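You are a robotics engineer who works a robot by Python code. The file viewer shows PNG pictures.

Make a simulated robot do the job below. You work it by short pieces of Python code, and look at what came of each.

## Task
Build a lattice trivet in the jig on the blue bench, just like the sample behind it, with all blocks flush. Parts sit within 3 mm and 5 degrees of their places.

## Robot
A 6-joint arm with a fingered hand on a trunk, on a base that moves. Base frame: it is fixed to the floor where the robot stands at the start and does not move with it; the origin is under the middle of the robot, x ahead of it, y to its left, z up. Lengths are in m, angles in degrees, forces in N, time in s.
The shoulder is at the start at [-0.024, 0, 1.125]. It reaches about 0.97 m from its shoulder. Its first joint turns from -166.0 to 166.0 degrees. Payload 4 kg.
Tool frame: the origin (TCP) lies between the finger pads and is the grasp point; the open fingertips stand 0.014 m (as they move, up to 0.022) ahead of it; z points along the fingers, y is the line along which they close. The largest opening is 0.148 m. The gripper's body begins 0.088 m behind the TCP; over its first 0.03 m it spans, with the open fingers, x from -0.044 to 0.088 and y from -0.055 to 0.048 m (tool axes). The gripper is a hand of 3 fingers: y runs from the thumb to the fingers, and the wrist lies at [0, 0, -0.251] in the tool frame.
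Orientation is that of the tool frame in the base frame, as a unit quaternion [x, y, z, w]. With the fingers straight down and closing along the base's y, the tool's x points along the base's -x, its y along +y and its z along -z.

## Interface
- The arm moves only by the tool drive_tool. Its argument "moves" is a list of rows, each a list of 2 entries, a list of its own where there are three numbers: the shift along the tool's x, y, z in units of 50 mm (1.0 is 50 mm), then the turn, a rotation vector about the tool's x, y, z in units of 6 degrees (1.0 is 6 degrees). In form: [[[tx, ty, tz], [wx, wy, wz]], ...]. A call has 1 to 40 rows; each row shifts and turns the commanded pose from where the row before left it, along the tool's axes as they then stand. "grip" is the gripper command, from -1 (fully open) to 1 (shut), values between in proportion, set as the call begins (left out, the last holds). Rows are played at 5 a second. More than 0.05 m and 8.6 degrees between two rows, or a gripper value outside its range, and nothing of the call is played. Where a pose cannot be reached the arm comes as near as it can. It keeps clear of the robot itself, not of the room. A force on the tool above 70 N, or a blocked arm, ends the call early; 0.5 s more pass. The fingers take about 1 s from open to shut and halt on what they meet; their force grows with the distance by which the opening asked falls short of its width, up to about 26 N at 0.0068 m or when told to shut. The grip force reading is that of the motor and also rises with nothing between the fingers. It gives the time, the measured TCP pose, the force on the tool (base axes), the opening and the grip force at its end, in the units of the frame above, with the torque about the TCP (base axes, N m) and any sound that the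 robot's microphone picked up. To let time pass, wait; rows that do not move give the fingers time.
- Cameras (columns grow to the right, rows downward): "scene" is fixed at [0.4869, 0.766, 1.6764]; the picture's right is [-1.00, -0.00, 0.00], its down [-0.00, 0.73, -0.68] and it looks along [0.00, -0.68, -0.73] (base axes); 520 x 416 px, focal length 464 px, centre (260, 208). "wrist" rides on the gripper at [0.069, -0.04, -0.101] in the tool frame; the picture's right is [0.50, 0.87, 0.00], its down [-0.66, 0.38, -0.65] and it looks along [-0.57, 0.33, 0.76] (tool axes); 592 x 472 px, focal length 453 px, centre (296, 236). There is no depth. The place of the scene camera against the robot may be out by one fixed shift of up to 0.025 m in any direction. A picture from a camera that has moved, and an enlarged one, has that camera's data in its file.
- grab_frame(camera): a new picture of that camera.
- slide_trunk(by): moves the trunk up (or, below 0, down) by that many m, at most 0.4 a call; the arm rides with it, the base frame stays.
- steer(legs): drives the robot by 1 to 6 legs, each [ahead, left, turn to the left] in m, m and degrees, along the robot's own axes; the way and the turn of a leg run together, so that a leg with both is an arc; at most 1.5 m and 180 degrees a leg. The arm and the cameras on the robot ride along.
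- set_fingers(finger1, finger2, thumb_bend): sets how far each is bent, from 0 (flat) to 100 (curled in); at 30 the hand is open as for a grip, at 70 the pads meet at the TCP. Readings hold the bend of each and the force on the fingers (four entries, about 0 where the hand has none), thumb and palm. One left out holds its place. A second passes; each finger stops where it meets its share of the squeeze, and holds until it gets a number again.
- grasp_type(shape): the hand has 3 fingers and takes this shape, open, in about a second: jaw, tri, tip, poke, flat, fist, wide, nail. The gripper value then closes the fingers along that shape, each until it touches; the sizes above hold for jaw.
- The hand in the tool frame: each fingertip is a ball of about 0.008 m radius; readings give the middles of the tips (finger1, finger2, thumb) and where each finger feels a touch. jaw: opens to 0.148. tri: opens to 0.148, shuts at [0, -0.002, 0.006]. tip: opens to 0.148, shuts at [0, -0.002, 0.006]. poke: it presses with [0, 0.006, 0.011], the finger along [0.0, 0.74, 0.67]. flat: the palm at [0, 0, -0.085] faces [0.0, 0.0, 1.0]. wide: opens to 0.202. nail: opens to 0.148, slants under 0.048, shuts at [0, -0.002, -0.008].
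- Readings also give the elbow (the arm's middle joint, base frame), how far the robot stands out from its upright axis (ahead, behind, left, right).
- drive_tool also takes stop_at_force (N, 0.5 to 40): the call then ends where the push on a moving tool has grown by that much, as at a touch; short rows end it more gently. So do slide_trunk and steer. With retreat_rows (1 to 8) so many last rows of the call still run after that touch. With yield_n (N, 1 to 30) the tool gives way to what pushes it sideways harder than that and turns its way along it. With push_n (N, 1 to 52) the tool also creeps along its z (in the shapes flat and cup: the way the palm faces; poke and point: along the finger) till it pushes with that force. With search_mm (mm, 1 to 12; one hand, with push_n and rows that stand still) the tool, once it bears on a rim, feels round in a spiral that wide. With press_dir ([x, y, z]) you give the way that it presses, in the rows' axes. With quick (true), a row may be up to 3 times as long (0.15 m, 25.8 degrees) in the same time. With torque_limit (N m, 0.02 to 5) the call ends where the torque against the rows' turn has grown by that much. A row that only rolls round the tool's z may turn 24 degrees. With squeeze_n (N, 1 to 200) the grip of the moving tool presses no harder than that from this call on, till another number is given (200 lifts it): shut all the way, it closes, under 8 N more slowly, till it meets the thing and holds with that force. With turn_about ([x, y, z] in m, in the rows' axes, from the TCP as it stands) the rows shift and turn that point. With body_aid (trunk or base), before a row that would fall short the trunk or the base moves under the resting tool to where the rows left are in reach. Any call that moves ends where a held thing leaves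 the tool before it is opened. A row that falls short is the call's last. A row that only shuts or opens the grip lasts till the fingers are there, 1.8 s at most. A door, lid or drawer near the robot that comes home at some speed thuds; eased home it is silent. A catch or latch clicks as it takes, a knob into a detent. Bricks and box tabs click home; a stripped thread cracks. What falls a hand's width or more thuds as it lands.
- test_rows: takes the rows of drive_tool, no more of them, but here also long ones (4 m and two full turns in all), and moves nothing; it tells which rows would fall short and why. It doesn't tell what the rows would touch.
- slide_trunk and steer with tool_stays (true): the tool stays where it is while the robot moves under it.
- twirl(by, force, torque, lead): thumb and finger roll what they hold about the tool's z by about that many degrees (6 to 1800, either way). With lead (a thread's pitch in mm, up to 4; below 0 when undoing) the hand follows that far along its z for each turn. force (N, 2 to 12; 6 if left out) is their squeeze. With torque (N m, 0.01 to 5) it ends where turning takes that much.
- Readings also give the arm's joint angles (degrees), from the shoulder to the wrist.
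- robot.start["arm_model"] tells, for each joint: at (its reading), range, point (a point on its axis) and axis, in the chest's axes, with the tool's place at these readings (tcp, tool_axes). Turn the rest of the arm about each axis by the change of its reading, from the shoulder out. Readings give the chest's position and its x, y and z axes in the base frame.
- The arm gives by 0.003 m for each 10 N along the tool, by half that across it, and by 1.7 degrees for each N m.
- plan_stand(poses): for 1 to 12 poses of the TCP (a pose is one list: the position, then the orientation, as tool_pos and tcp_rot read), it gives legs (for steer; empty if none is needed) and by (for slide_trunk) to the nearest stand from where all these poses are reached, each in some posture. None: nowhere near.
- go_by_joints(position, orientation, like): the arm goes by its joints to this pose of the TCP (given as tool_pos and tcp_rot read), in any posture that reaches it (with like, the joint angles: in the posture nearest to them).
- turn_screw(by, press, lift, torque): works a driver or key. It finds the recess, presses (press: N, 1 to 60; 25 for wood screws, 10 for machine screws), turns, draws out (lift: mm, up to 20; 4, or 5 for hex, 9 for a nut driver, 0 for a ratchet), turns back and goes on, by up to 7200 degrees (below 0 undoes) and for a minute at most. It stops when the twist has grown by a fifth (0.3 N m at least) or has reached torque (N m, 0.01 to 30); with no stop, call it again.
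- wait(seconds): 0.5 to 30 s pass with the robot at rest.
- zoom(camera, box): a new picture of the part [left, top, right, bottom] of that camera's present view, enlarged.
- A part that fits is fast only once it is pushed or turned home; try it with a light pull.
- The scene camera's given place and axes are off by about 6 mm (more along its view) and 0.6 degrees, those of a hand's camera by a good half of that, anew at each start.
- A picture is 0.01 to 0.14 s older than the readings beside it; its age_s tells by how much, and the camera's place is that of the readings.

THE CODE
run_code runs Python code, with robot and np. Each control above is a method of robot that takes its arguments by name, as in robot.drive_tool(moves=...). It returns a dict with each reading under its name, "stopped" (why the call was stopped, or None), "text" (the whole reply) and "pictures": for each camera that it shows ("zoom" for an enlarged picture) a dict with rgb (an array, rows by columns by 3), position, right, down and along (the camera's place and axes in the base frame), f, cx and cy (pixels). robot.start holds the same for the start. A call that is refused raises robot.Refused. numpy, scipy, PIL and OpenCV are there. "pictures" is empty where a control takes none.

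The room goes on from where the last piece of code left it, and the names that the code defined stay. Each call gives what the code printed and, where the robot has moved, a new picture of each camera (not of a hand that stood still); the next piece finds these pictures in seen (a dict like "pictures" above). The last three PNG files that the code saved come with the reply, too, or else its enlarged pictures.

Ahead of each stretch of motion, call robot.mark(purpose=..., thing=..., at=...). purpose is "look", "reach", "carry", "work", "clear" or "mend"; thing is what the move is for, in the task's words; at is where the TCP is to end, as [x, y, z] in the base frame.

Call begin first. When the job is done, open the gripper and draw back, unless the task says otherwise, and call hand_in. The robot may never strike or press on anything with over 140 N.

Request:
begin()

```text
The code runs in /workdir/runs/start0.
clock: 0.0
tool_pos: [0.2716, 0.293, 1.1907]
tcp_rot: [0.0, 1.0, 0.0, 0.0]
wrist_force: [0.8, 0.2, -0.1]
moment: [-0.02, 0.01, 0.01]
gripper_width: 0.1476
finger_force: 0.1
shape: jaw
bend: [30.0, 30.0, 30.0]
finger forces: [0.0, 0.0, 0.0, 0.0, 0.0, 0.0]
fingertips: [[0.0707, 0.0411, 0.0062], [-0.0706, 0.0412, 0.0059], [-0.0002, -0.0822, 0.0051]]
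joint angles: [-49.5, 0.1, 0.0, 99.6, -6.0, 75.3, -39.2]
elbow: [0.0488, 0.0265, 1.4918]
trunk travel left (down, up): [-0.275, 0.042]
robot x, y, heading: [0.0005, 0.0011, -0.2]
stands out: [0.354, 0.278, 0.348, 0.26]
chest position: [-0.0551, -0.0008, 1.1297]
chest axes: [[0.9912, 0.0, -0.1322], [0.0, 1.0, 0.0], [0.1322, 0.0, 0.9912]]
at 0 s; pictures: scene, wrist
```

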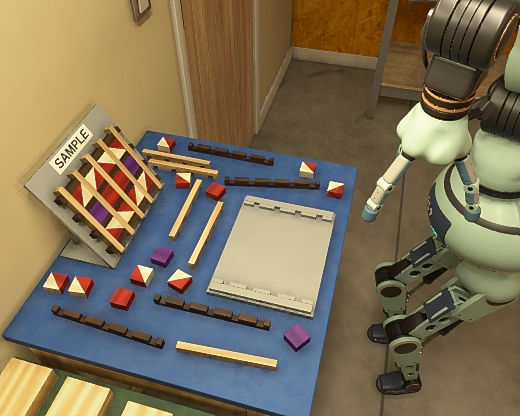

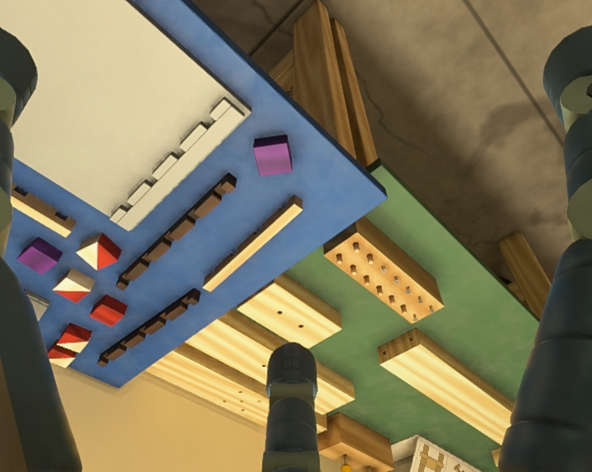

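```python
import numpy as np, json
from PIL import Image
print({k:v for k,v in robot.start.items() if k not in('pictures',)})
for k,v in robot.start['pictures'].items(): print(k,{a:b for a,b in v.items() if a!='rgb'})
z=robot.zoom(camera='scene',box=[20,100,180,270]); print(z.keys()); print(z['text'])
for k,v in z['pictures'].items(): print(k,v['rgb'].shape,{a:b for a,b in v.items() if a!='rgb'})
z=robot.zoom(camera='scene',box=[190,180,360,330])
z=robot.zoom(camera='scene',box=[130,120,360,250])
```

```text
{'stopped': None, 'text': 'clock: 0.0\ntool_pos: [0.2716, 0.293, 1.1907]\ntcp_rot: [0.0, 1.0, 0.0, 0.0]\nwrist_force: [0.8, 0.2, -0.1]\nmoment: [-0.02, 0.01, 0.01]\ngripper_width: 0.1476\nfinger_force: 0.1\nshape: jaw\nbend: [30.0, 30.0, 30.0]\nfinger forces: [0.0, 0.0, 0.0, 0.0, 0.0, 0.0]\nfingertips: [[0.0707, 0.0411, 0.0062], [-0.0706, 0.0412, 0.0059], [-0.0002, -0.0822, 0.0051]]\njoint angles: [-49.5, 0.1, 0.0, 99.6, -6.0, 75.3, -39.2]\nelbow: [0.0488, 0.0265, 1.4918]\ntrunk travel left (down, up): [-0.275, 0.042]\nrobot x, y, heading: [0.0005, 0.0011, -0.2]\nstands out: [0.354, 0.278, 0.348, 0.26]\nchest position: [-0.0551, -0.0008, 1.1297]\nchest axes: [[0.9912, 0.0, -0.1322], [0.0, 1.0, 0.0], [0.1322, 0.0, 0.9912]]', 'clock': 0.0, 'tool_pos': [0.2716, 0.293, 1.1907], 'tcp_rot': [0.0, 1.0, 0.0, 0.0], 'wrist_force': [0.8, 0.2, -0.1], 'moment': [-0.02, 0.01, 0.01], 'gripper_width': 0.1476, 'finger_force': 0.1, 'shape': 'jaw', 'bend': [30.0, 30.0, 30.0], 'finger forces': [0.0, 0.0, 0.0, 0.0, 0.0, 0.0], 'fingertips': [[0.0707, 0.0411, 0.0062], [-0.0706, 0.0412, 0.0059], [-0.0002, -0.0822, 0.0051]], 'joint angles': [-49.5, 0.1, 0.0, 99.6, -6.0, 75.3, -39.2], 'elbow': [0.0488, 0.0265, 1.4918], 'trunk travel left (down, up)': [-0.275, 0.042], 'robot x, y, heading': [0.0005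, 0.0011, -0.2], 'stands out': [0.354, 0.278, 0.348, 0.26], 'chest position': [-0.0551, -0.0008, 1.1297], 'chest axes': [[0.9912, 0.0, -0.1322], [0.0, 1.0, 0.0], [0.1322, 0.0, 0.9912]], 'arm_model': {'at': [-49.5, 0.15, 0.0, 99.61, -5.98, 75.35, -39.21], 'range': [[-164.0, 164.0], [-84.0, 118.0], [0.0, 0.0], [2.0, 147.0], [-164.0, 164.0], [-115.0, 115.0], [-172.0, 172.0]], 'point': [[0.03, 0.0, -0.1675], [0.03, 0.0, 0.0], [0.0302, 0.0002, 0.1123], [0.0553, 0.0296, 0.3743], [0.1303, 0.1174, 0.393], [0.2807, 0.2935, 0.3532], [0.29, 0.2935, 0.2838]], 'axis': [[0.0, 0.0, -1.0], [-0.7604, 0.6495, 0.0], [0.0, 0.0, 0.0], [-0.7604, 0.6495, 0.0], [0.6401, 0.7494, -0.1694], [-0.7677, 0.6325, -0.1027], [0.1327, 0.0002, -0.9912]], 'slides': [False, False, False, False, False, False, False], 'tcp': [0.314, 0.2936, 0.1048], 'tool_axes': [[-0.9912, 0.0005, -0.1327], [0.0005, 1.0, 0.0002], [0.1327, 0.0002, -0.9912]]}}
scene {'position': array([0.4869, 0.766 , 1.6764]), 'right': array([-1.e+00, -6.e-04,  0.e+00]), 'down': array([-5.000e-04,  7.336e-01, -6.795e-01]), 'along': array([ 4.000e-04, -6.795e-01, -7.336e-01]), 'f': 463.8, 'cx': 260.0, 'cy': 208.0, 'age_s': 0.088}
wrist {'position': array([0.203 , 0.2531, 1.2933]), 'right': array([-5.003e-01,  8.659e-01, -1.000e-04]), 'down': array([0.6547, 0.3784, 0.6544]), 'along': array([ 0.5666,  0.3274, -0.7561]), 'f': 453.0, 'cx': 296.0, 'cy': 236.0, 'age_s': 0.09}
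dict_keys(['stopped', 'text', '2.45 times; it has an f, cx and cy of its own', 'pictures'])
2.45 times; it has an f, cx and cy of its own
zoom (416, 520, 3) {'position': array([0.4869, 0.766 , 1.6764]), 'right': array([-1.e+00, -6.e-04,  0.e+00]), 'down': array([-5.000e-04,  7.336e-01, -6.795e-01]), 'along': array([ 4.000e-04, -6.795e-01, -7.336e-01]), 'f': 1134.9, 'cx': 636.2, 'cy': 264.3, 'age_s': 0.088}
at 0 s; pictures: 002_zoom.png, 003_zoom.png, 004_zoom.png
```

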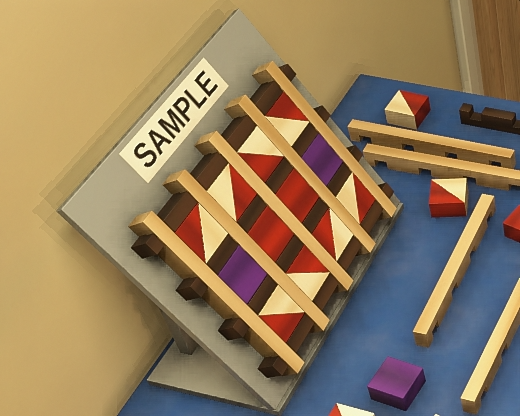

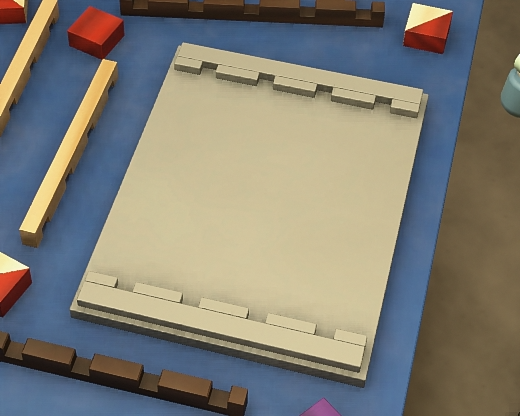

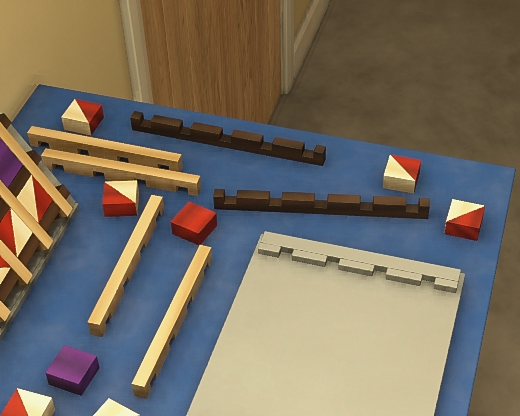

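```python
import cv2
def zoomit(cam,box):
    z=robot.zoom(camera=cam,box=box)
    return z['pictures']['zoom']
Z={}
def mosaic(cam,x0,y0,x1,y1,S=6,W=520,H=416):
    # build a 6x picture
    tw,th=W/S,H/S
    base=robot.grab_frame(camera=cam)['pictures'][cam]
    out=np.zeros((int((y1-y0)*S),int((x1-x0)*S),3),np.uint8)
    ys=np.arange(y0,y1,int(th)-6); xs=np.arange(x0,x1,int(tw)-6)
    for y in ys:
        for x in xs:
            bx=[x,y,x+tw,y+th]
            if bx[2]>W: bx[0]=W-tw;bx[2]=W
            if bx[3]>H: bx[1]=H-th;bx[3]=H
            p=zoomit(cam,[float(b) for b in bx])
            s=p['f']/base['f']
            # pixel (u,v) of zoom -> big
            k=S/s
            # continuous coordinates
            ox=(base['cx']-x0)*S-k*p['cx']; oy=(base['cy']-y0)*S-k*p['cy']
            M=np.array([[k,0,ox+0.5*k-0.5],[0,k,oy+0.5*k-0.5]])
            w=cv2.warpAffine(p['rgb'],M,(out.shape[1],out.shape[0]),flags=cv2.INTER_LINEAR)
            m=np.zeros(p['rgb'].shape[:2],np.uint8); m[3:-3,3:-3]=1
            m=cv2.warpAffine(m,M,(out.shape[1],out.shape[0]),flags=cv2.INTER_NEAREST)>0
            out[m]=w[m]
    q=dict(base); q['rgb']=out; q['f']=base['f']*S; q['cx']=(base['cx']-x0)*S; q['cy']=(base['cy']-y0)*S
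    return q
big=mosaic('scene',0,96,370,416)
print(big['rgb'].shape,big['f'],big['cx'],big['cy'])
Image.fromarray(big['rgb']).save('big0.png')
Image.fromarray(big['rgb'][0:1100,100:1100]).save('a.png')
Image.fromarray(big['rgb'][100:900,800:2200]).save('b.png')
Image.fromarray(big['rgb'][850:1750,200:2000]).save('c.png')
```

```text
(1920, 2220, 3) 2782.8 1560.0 672.0
at 0 s; pictures: a.png, b.png, c.png
```

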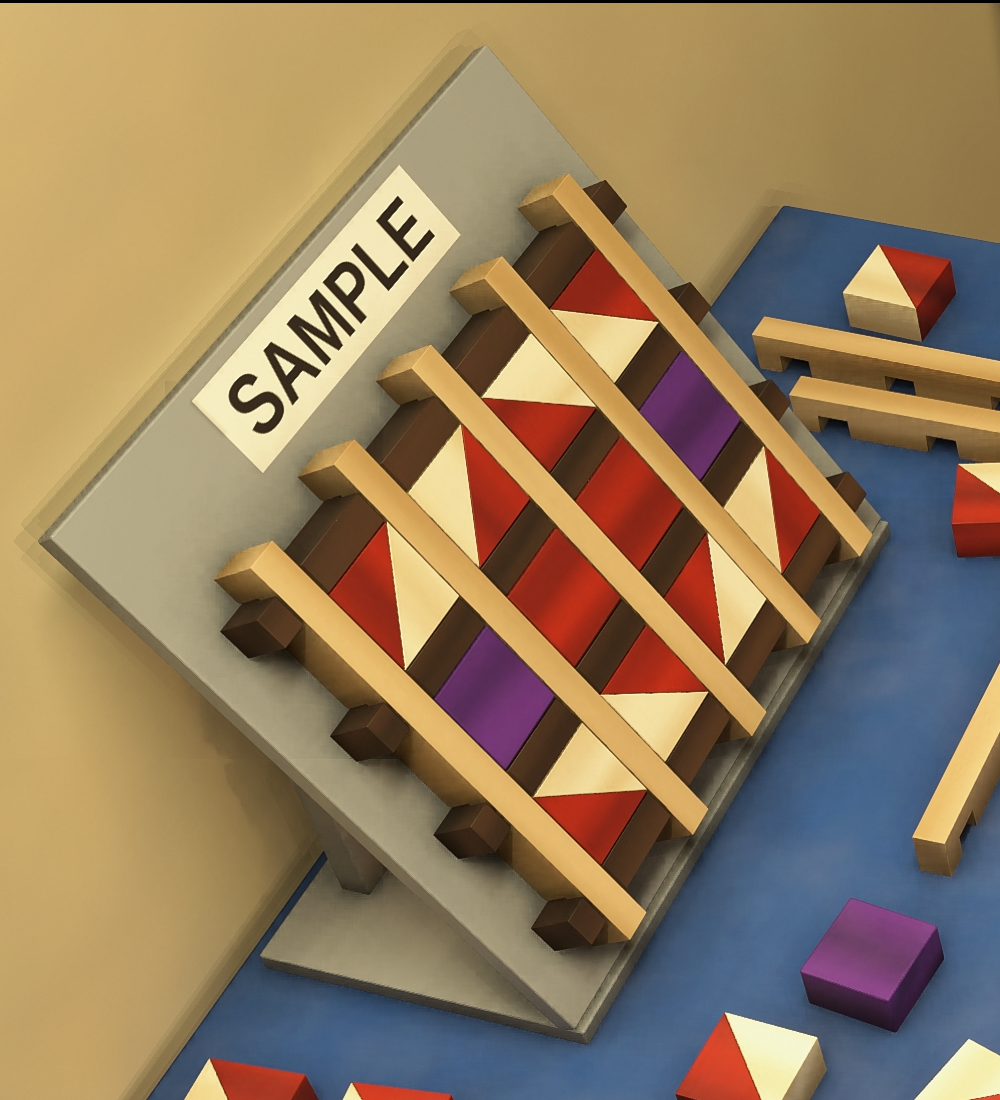

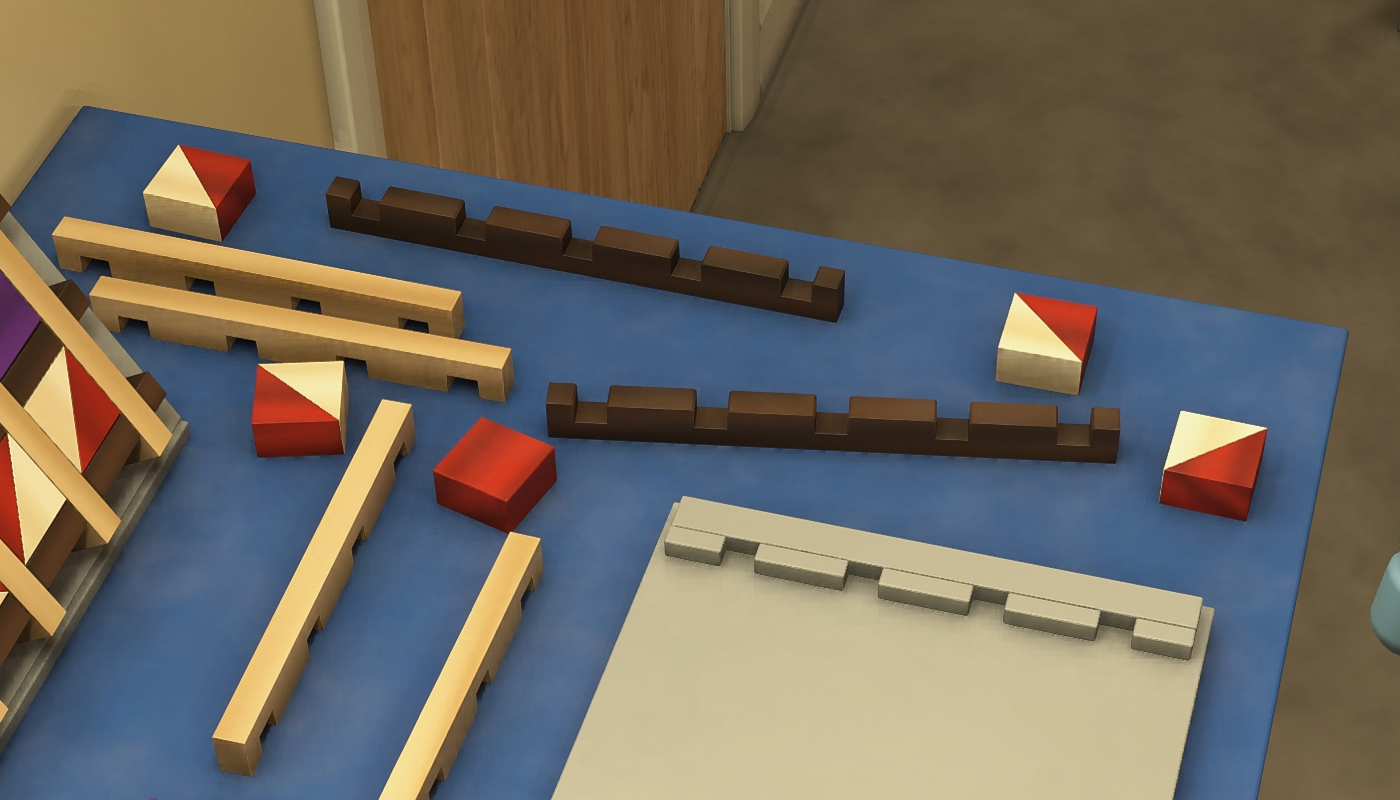

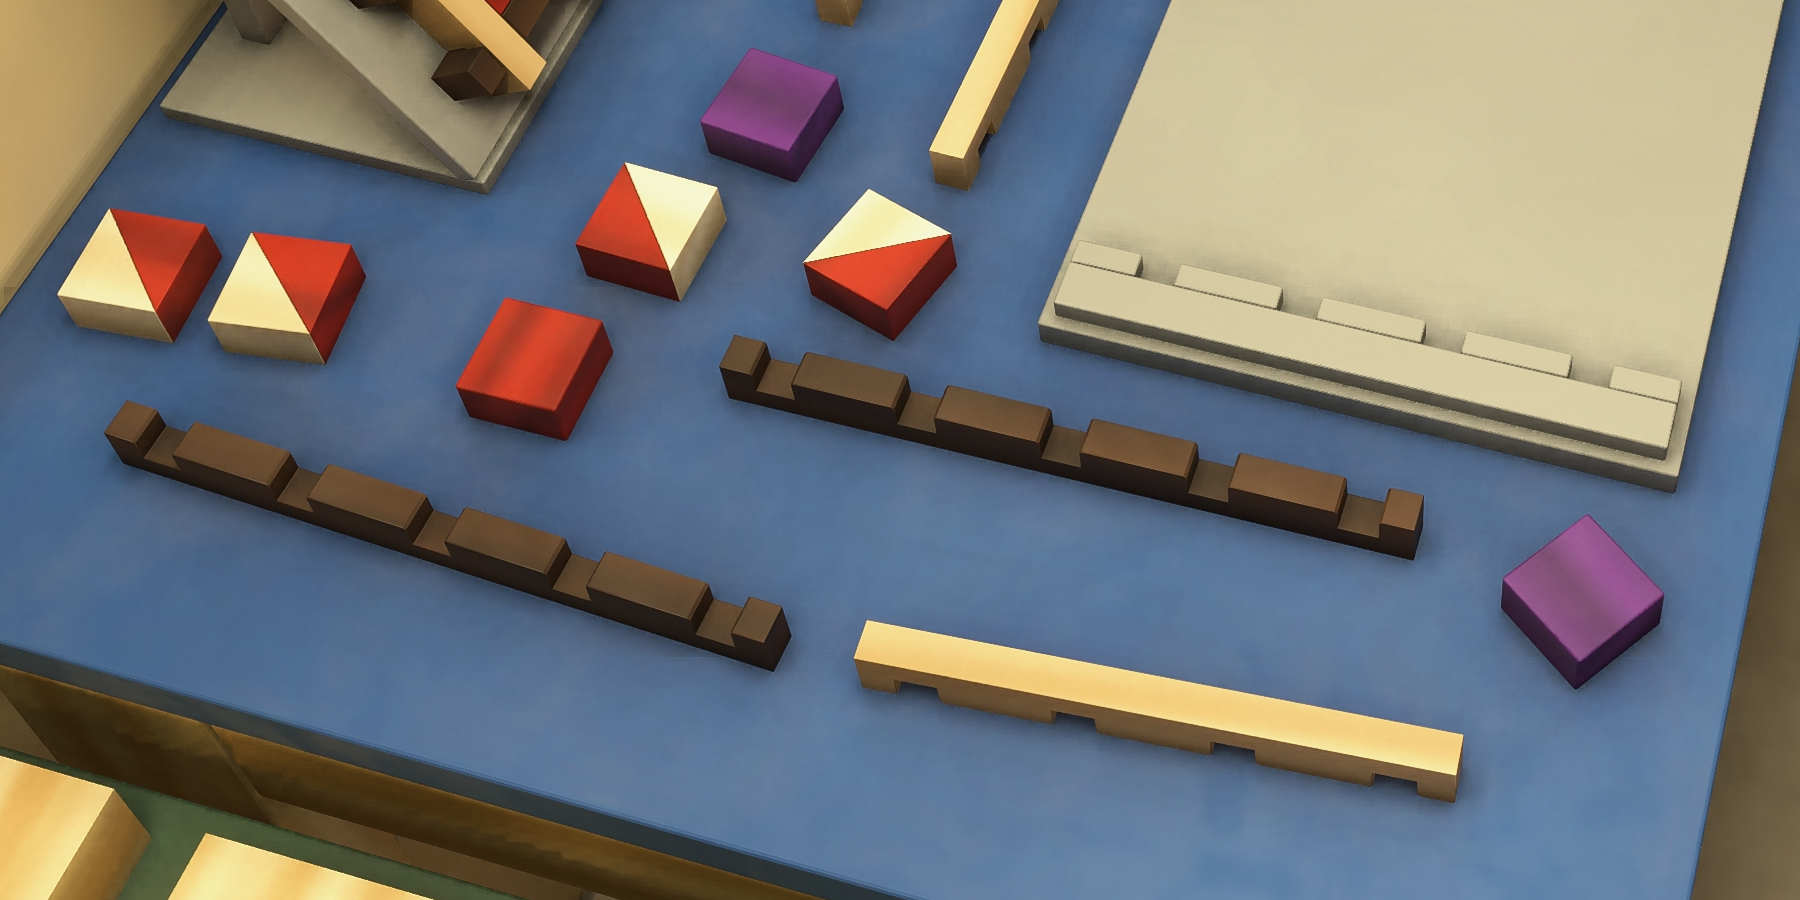

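```python
wb=mosaic('wrist',0,0,420,400,S=4,W=592,H=472)
Image.fromarray(wb['rgb']).save('w0.png')
print({a:b for a,b in wb.items() if a!='rgb'})
Image.fromarray(big['rgb'][500:1400,1150:2100]).save('a.png')
```

```text
{'position': array([0.203 , 0.2531, 1.2933]), 'right': array([-5.003e-01,  8.659e-01, -1.000e-04]), 'down': array([0.6547, 0.3784, 0.6544]), 'along': array([ 0.5666,  0.3274, -0.7561]), 'f': 1812.0, 'cx': 1184.0, 'cy': 944.0, 'age_s': 0.09}
at 0 s; pictures: w0.png, a.png
```

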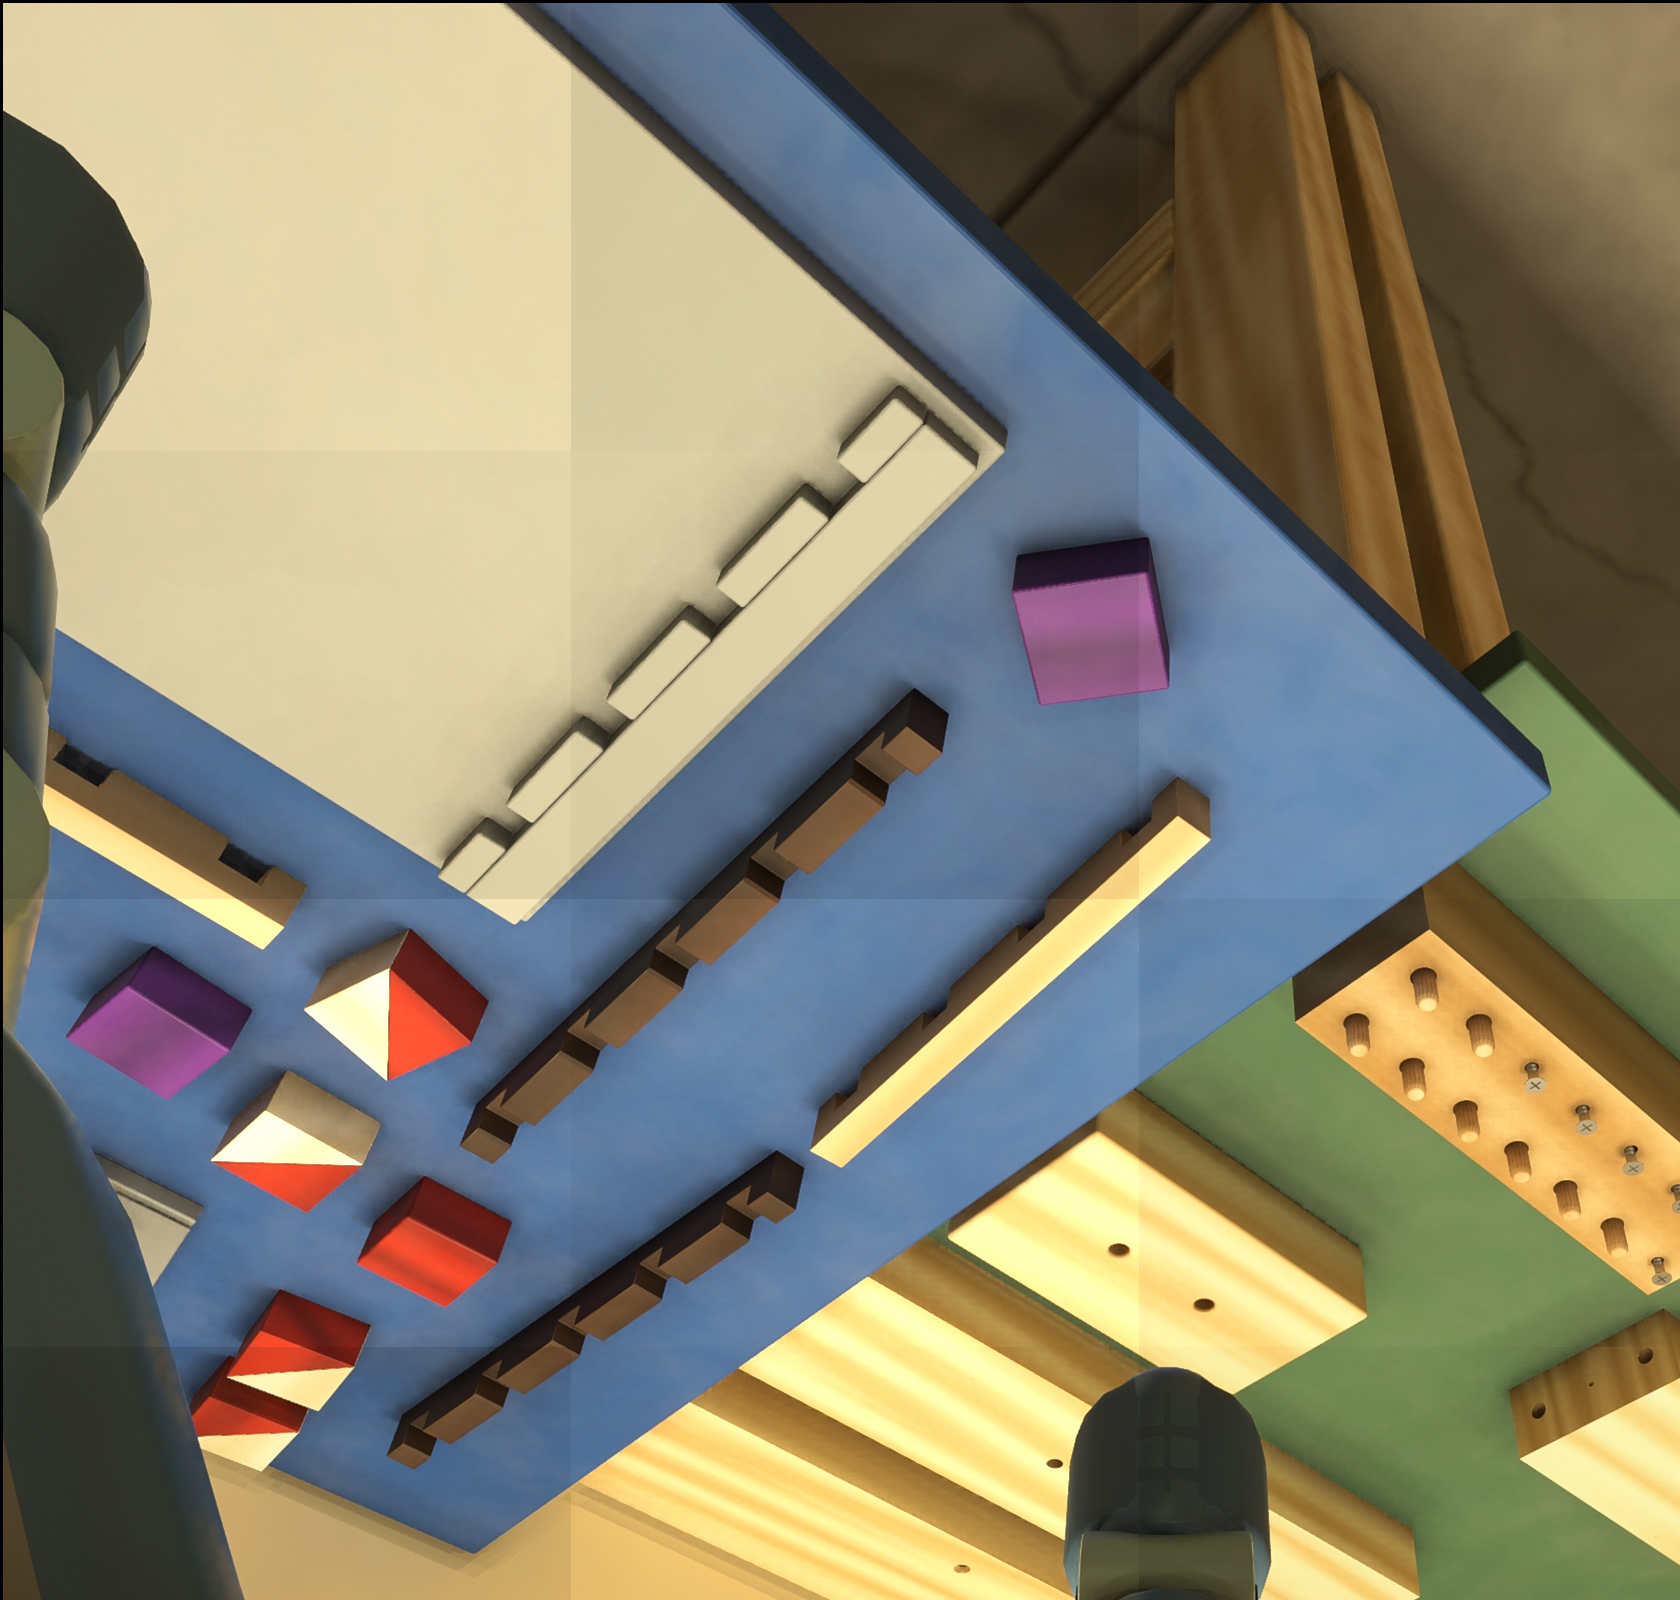

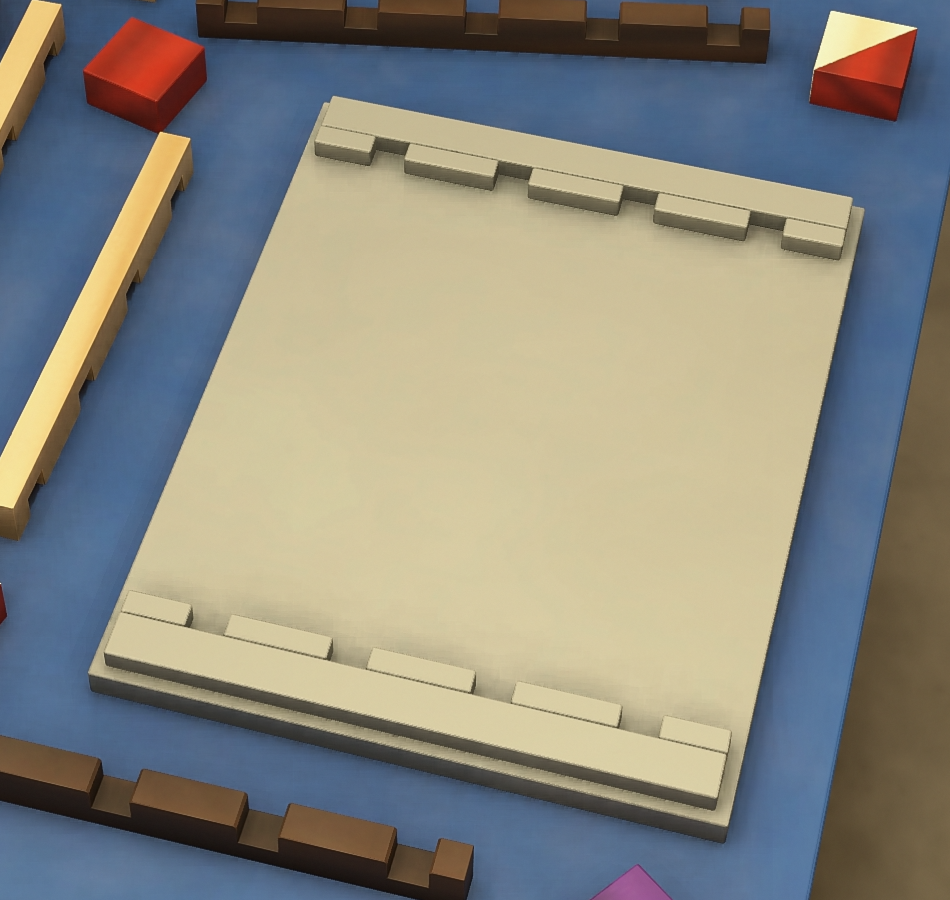

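```python
from scipy.spatial.transform import Rotation as Rot
from scipy.optimize import least_squares
def camR(c):
    R=np.array([c['right'],c['down'],c['along']],float).T
    u,s,vt=np.linalg.svd(R); return u@vt
def ray(c,uv):
    d=camR(c)@np.array([(uv[0]+0.5-c['cx'])/c['f'],(uv[1]+0.5-c['cy'])/c['f'],1.0]); return d/np.linalg.norm(d)
def proj(c,P):
    P=np.atleast_2d(P); q=(P-c['position'])@camR(c)
    return np.c_[q[:,0]/q[:,2]*c['f']+c['cx']-0.5,q[:,1]/q[:,2]*c['f']+c['cy']-0.5]
def onz(c,uv,z):
    d=ray(c,uv); return c['position']+d*(z-c['position'][2])/d[2]
def tri(obs):
    A=np.zeros((3,3));b=np.zeros(3)
    for c,uv in obs:
        d=ray(c,uv);M=np.eye(3)-np.outer(d,d);A+=M;b+=M@c['position']
    P=np.linalg.solve(A,b)
    return P,[np.linalg.norm(np.cross(P-c['position'],ray(c,uv))) for c,uv in obs]
C=lambda u,v:(u+200,v+850)
pairs={'pu1':(C(1588,515),(1014,592)),'pu2':(C(1663,594),(1147,572)),'pu3':(C(1578,657),(1169,687)),'pu4':(C(1502,579),(1040,704)),
'l1':(C(867,621),(811,1151)),'l2':(C(1463,735),(1177,816)),'l3':(C(1456,775),(1210,837)),'l4':(C(855,658),(841,1167)),
'l3b':(C(1455,802),(1210,799)),
'b1':(C(869,190),(305,1010)),'b2':(C(951,234),(390,968)),'b3':(C(886,310),(472,1042)),'b4':(C(804,263),(388,1080)),
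'c1':(C(626,163),(212,1161)),'c3':(C(669,270),(362,1165)),'c4':(C(576,243),(306,1212)),
'jig':(C(1675,477),(1004,451)),'jigb':(C(1675,492),(1007,430)),'rail':(C(1667,448),(977,468)),
'e1':(C(253,233),(228,1378)),'e3':(C(310,336),(354,1365)),'e4':(C(208,320),(319,1410)),
}
np.set_printoptions(precision=4,suppress=True,linewidth=160)
for k,(a,b) in pairs.items():
    print(k,*tri([(big,a),(wb,b)]))
```

```text
pu1 [0.4188 0.3333 0.8953] [np.float64(0.003866132959724805), np.float64(0.0038661329597246357)]
pu2 [0.3977 0.3595 0.8944] [np.float64(0.0041075890734128115), np.float64(0.004107589073412825)]
pu3 [0.4243 0.3804 0.8946] [np.float64(0.0036122259720064377), np.float64(0.0036122259720064677)]
pu4 [0.4461 0.3542 0.8937] [np.float64(0.0037314005723203363), np.float64(0.003731400572320304)]
l1 [0.6383 0.368  0.8923] [np.float64(0.002681510773512902), np.float64(0.002681510773512861)]
l2 [0.4597 0.4037 0.8932] [np.float64(0.0041916437522590095), np.float64(0.004191643752259072)]
l3 [0.462  0.4156 0.8923] [np.float64(0.004158781178025851), np.float64(0.004158781178025937)]
l4 [0.6407 0.3796 0.892 ] [np.float64(0.0028961149079541034), np.float64(0.0028961149079538926)]
l3b [0.462  0.4159 0.8744] [np.float64(0.004251314731809458), np.float64(0.004251314731809414)]
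b1 [0.6555 0.2114 0.8943] [np.float64(0.0015109156795950001), np.float64(0.0015109156795949084)]
b2 [0.6257 0.2293 0.8942] [np.float64(0.0015722458987865607), np.float64(0.001572245898786389)]
b3 [0.6444 0.2587 0.8933] [np.float64(0.0017274099111965447), np.float64(0.0017274099111964807)]
b4 [0.6739 0.2405 0.8935] [np.float64(0.0015731791886632056), np.float64(0.001573179188663157)]
c1 [0.7405 0.2    0.8936] [np.float64(0.0011575886737752788), np.float64(0.0011575886737752782)]
c3 [0.7187 0.2429 0.8928] [np.float64(0.0014630084430727465), np.float64(0.0014630084430727163)]
c4 [0.7518 0.2323 0.8928] [np.float64(0.0013517000746084468), np.float64(0.0013517000746086133)]
jig [0.3899 0.3157 0.8876] [np.float64(0.003975388027071055), np.float64(0.003975388027071064)]
jigb [0.3892 0.3154 0.8778] [np.float64(0.004082071996227992), np.float64(0.004082071996227876)]
rail [0.3927 0.3107 0.8968] [np.float64(0.003873596138310415), np.float64(0.003873596138310487)]
e1 [0.8617 0.2282 0.8926] [np.float64(0.001224853635499699), np.float64(0.0012248536354999414)]
e3 [0.8333 0.2669 0.8903] [np.float64(0.0016600479461045617), np.float64(0.0016600479461047102)]
e4 [0.8678 0.2619 0.8912] [np.float64(0.001133704445005582), np.float64(0.0011337044450053688)]
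at 0 s; pictures: none, as the robot has not moved
```

```python
def rectify(c,O,ex,ey,w,h,res):
    # picture of plane: pixel (i,j) -> O+ex*j*res+ey*i*res
    jj,ii=np.meshgrid(np.arange(int(w/res)),np.arange(int(h/res)))
    P=O+jj[...,None]*res*np.array(ex)+ii[...,None]*res*np.array(ey)
    uv=proj(c,P.reshape(-1,3)).reshape(ii.shape+(2,)).astype(np.float32)
    return cv2.remap(c['rgb'],uv[...,0],uv[...,1],cv2.INTER_LINEAR)
# top view as the robot sees it: up=+x, left=+y
res=0.0005
im=rectify(big,np.array([0.95,0.5,0.893]),[0,-1,0],[-1,0,0],0.85,0.7,res).copy()
for x in np.arange(0.3,0.95,0.05):
    i=int((0.95-x)/res); cv2.line(im,(0,i),(20,i),(255,255,255),1); cv2.putText(im,'%.2f'%x,(22,i+4),0,0.5,(255,255,255),1)
for y in np.arange(-0.3,0.5,0.05):
    j=int((0.5-y)/res); cv2.line(im,(j,0),(j,20),(255,255,255),1); cv2.putText(im,'%.2f'%y,(j-15,35),0,0.5,(255,255,255),1)
Image.fromarray(im).save('top.png')
# sample by homography : corners of the block field
A=lambda u,v:(u+100,v)
src=np.float32([A(331,594),A(601,249),A(819,513),A(602,864)])
dst=np.float32([[150,150],[150+4*140-36,150],[150+4*140-36,150+3*140-36],[150,150+3*140-36]])
Hs=cv2.getPerspectiveTransform(src,dst)
Image.fromarray(cv2.warpPerspective(big['rgb'],Hs,(830,680))).save('samp.png')
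```

```text
at 0 s; pictures: top.png, samp.png
```

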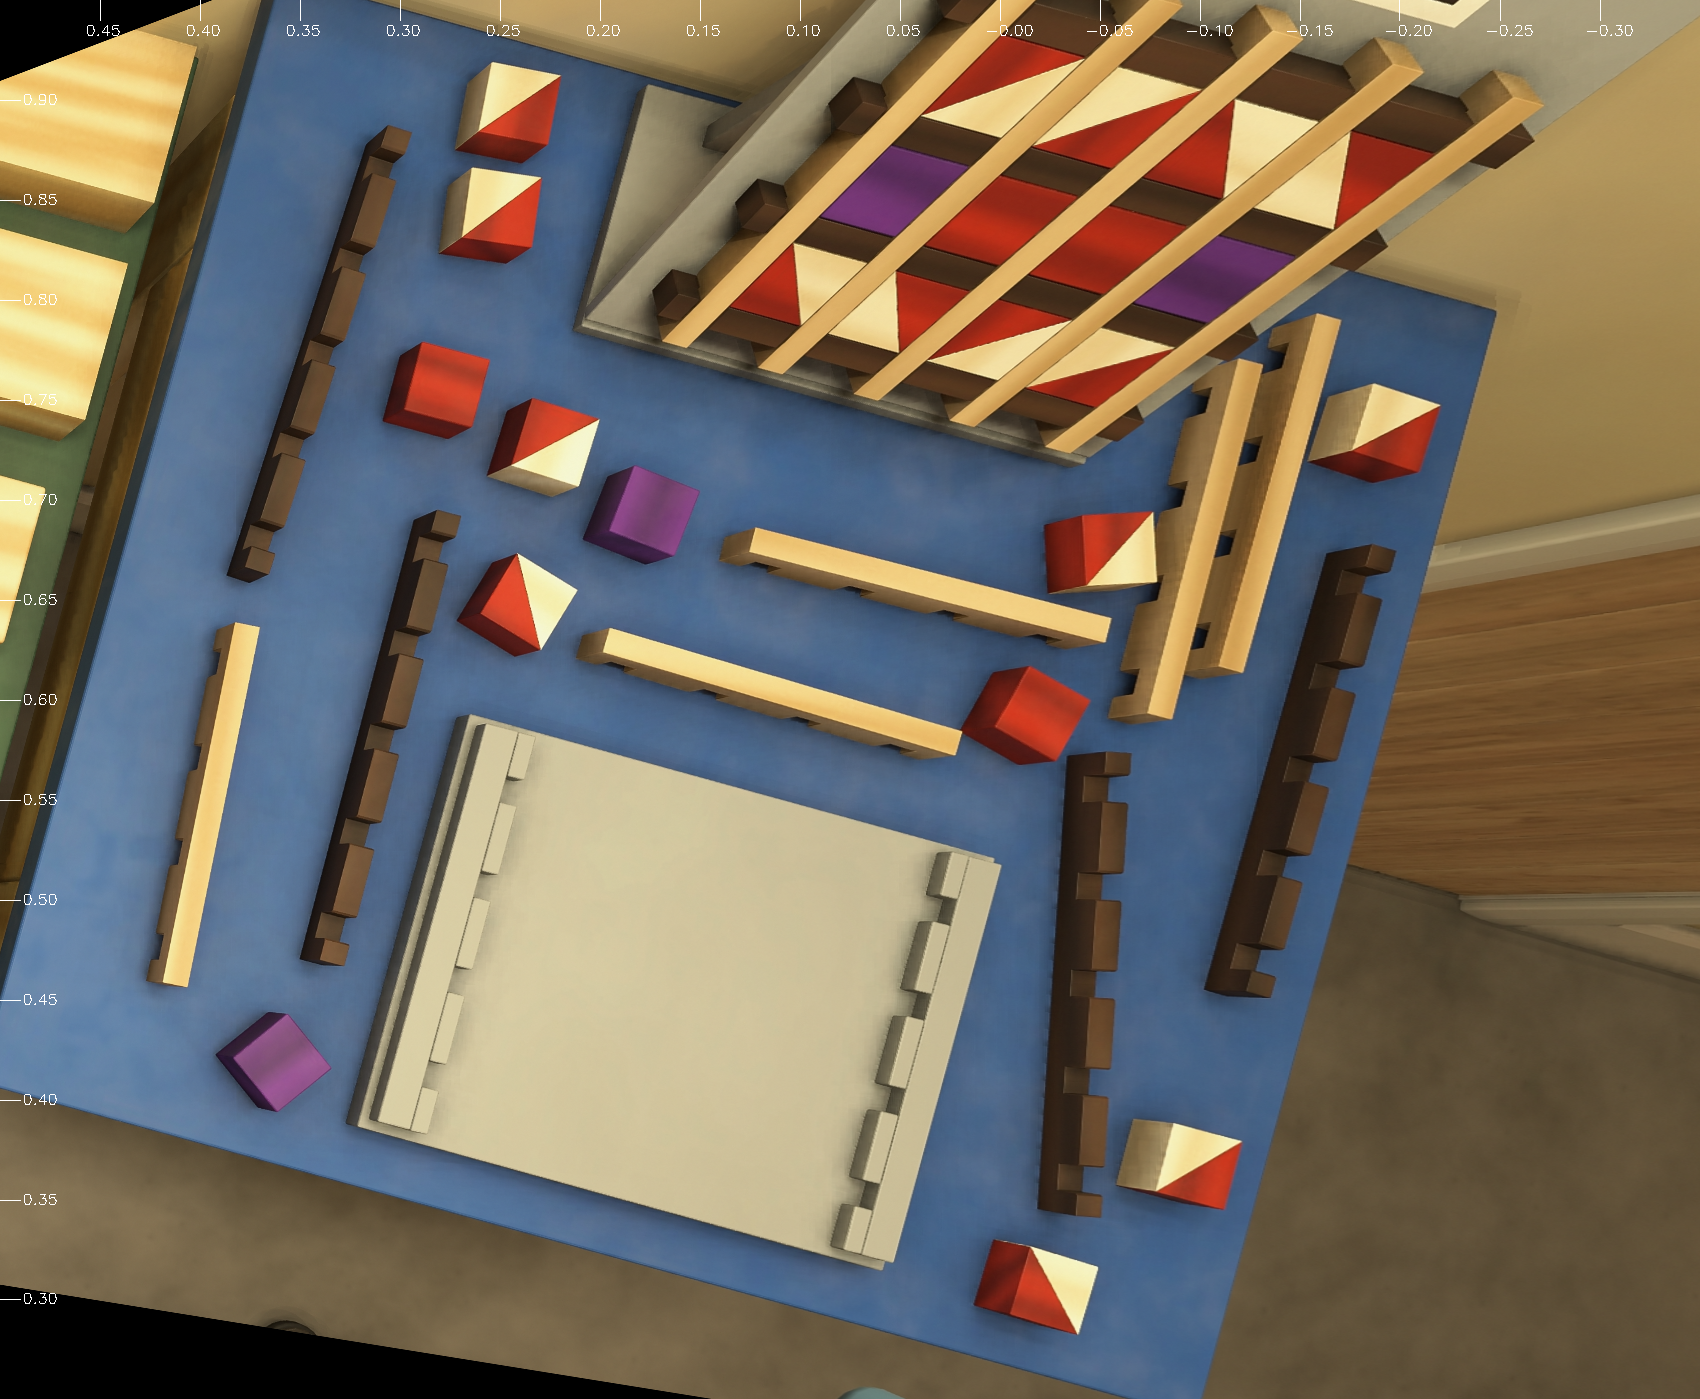

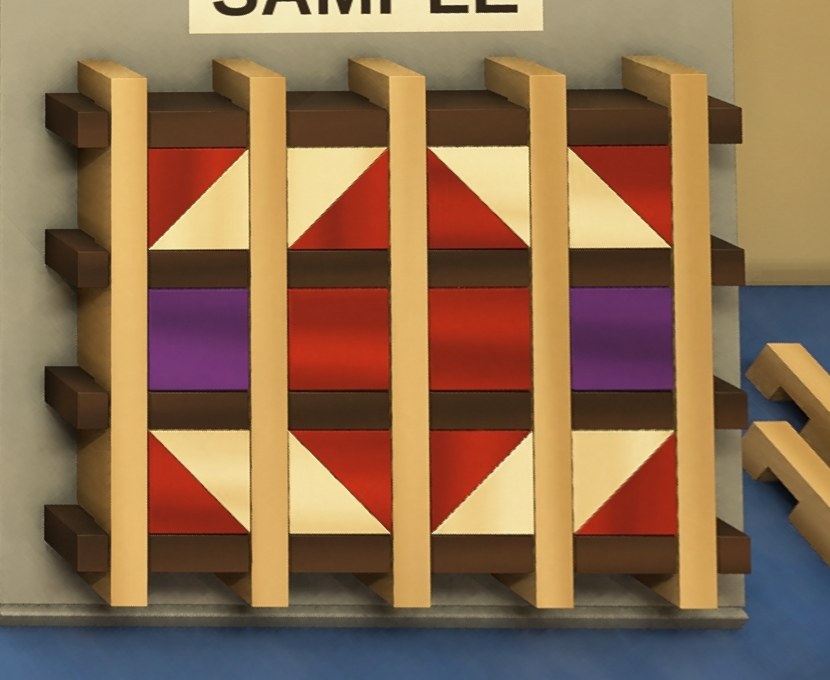

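```python
import time, os
print(os.cpu_count())
def Rdown(yaw):  # yaw deg about base z from the standard down pose
    return Rot.from_euler('z',yaw,degrees=True)*Rot.from_quat([0,1,0,0])
def pose(p,yaw): return [float(a) for a in list(p)+list(Rdown(yaw).as_quat())]
for nm,ps in dict(jig=[pose([0.45,0.16,0.9],-15),pose([0.45,0.16,0.9],75),pose([0.38,0.17,0.9],-105)],
   far=[pose([0.895,0.245,0.9],-15)],far2=[pose([0.845,0.25,0.9],-15)],b3=[pose([0.775,0.335,0.9],-15)],r=[pose([0.738,-0.2,0.9],-15)],
   all=[pose([0.895,0.245,0.9],-15),pose([0.738,-0.2,0.9],-15),pose([0.305,-0.03,0.9],-15),pose([0.42,0.36,0.9],-15),pose([0.38,0.17,0.95],75),pose([0.775,0.335,0.9],-15)]).items():
    try:
        r=robot.plan_stand(poses=ps); print(nm,r['text'])
    except Exception as e: print(nm,e)
sc=robot.grab_frame(camera='scene')['pictures']['scene']
Image.fromarray(cv2.resize(sc['rgb'],None,fx=3,fy=3,interpolation=cv2.INTER_CUBIC)).save('a.png')
```

```text
2
jig legs: []
by: 0.0
far legs: None
by: None
far2 legs: [[0.225, 0.225, 0.0]]
by: 0.0
b3 legs: [[0.225, 0.225, 0.0]]
by: 0.0
r legs: [[0.3, -0.45, 0.0]]
by: 0.0
all legs: None
by: None
at 0 s; pictures: scene, wrist, a.png
```

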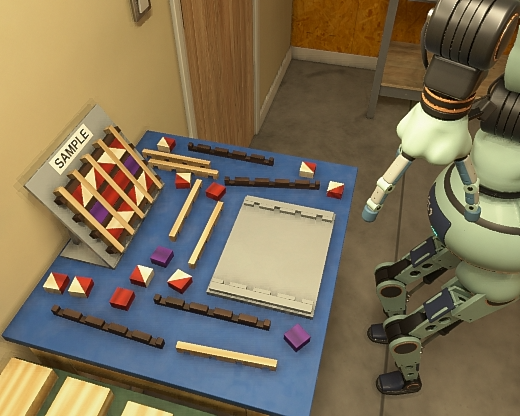

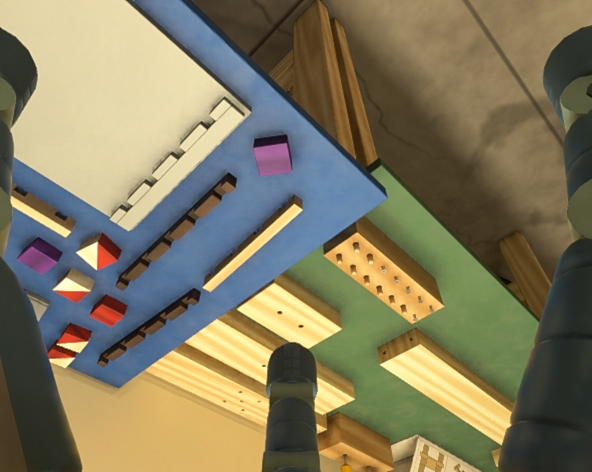

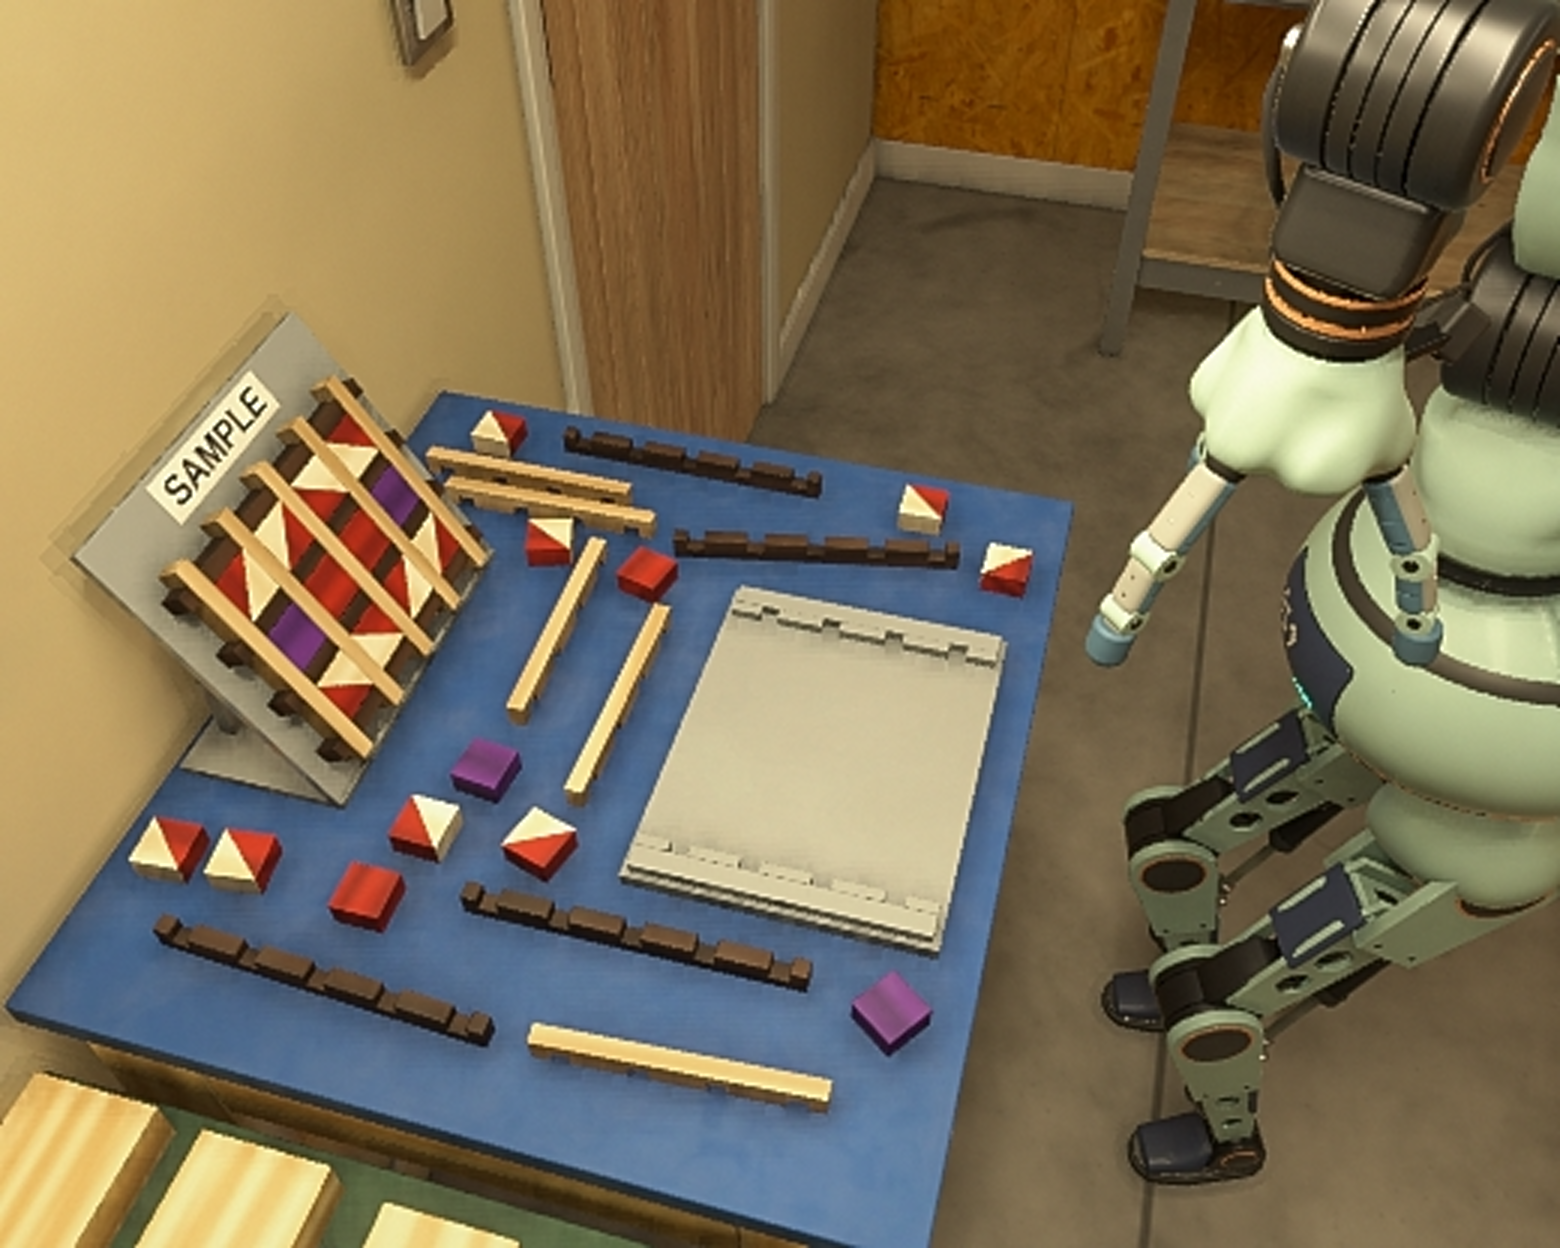

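```python
def crop(c,x0,y0,x1,y1,s=3,name='a.png',gamma=1.0):
    im=c['rgb'][y0:y1,x0:x1]
    if gamma!=1: im=(255*(im/255.)**gamma).astype(np.uint8)
    im=cv2.resize(im,None,fx=s,fy=s,interpolation=cv2.INTER_CUBIC)
    Image.fromarray(im).save(name)
crop(big,1430,1160,1900,1440,3,'a.png',0.6)
crop(big,1440,580,2030,780,3,'b.png',1)
p=zoomit('wrist',[170,80,268,158]); Image.fromarray(cv2.resize(p['rgb'],None,fx=2,fy=2,interpolation=cv2.INTER_CUBIC)).save('c.png')
```

```text
at 0 s; pictures: a.png, b.png, c.png
```

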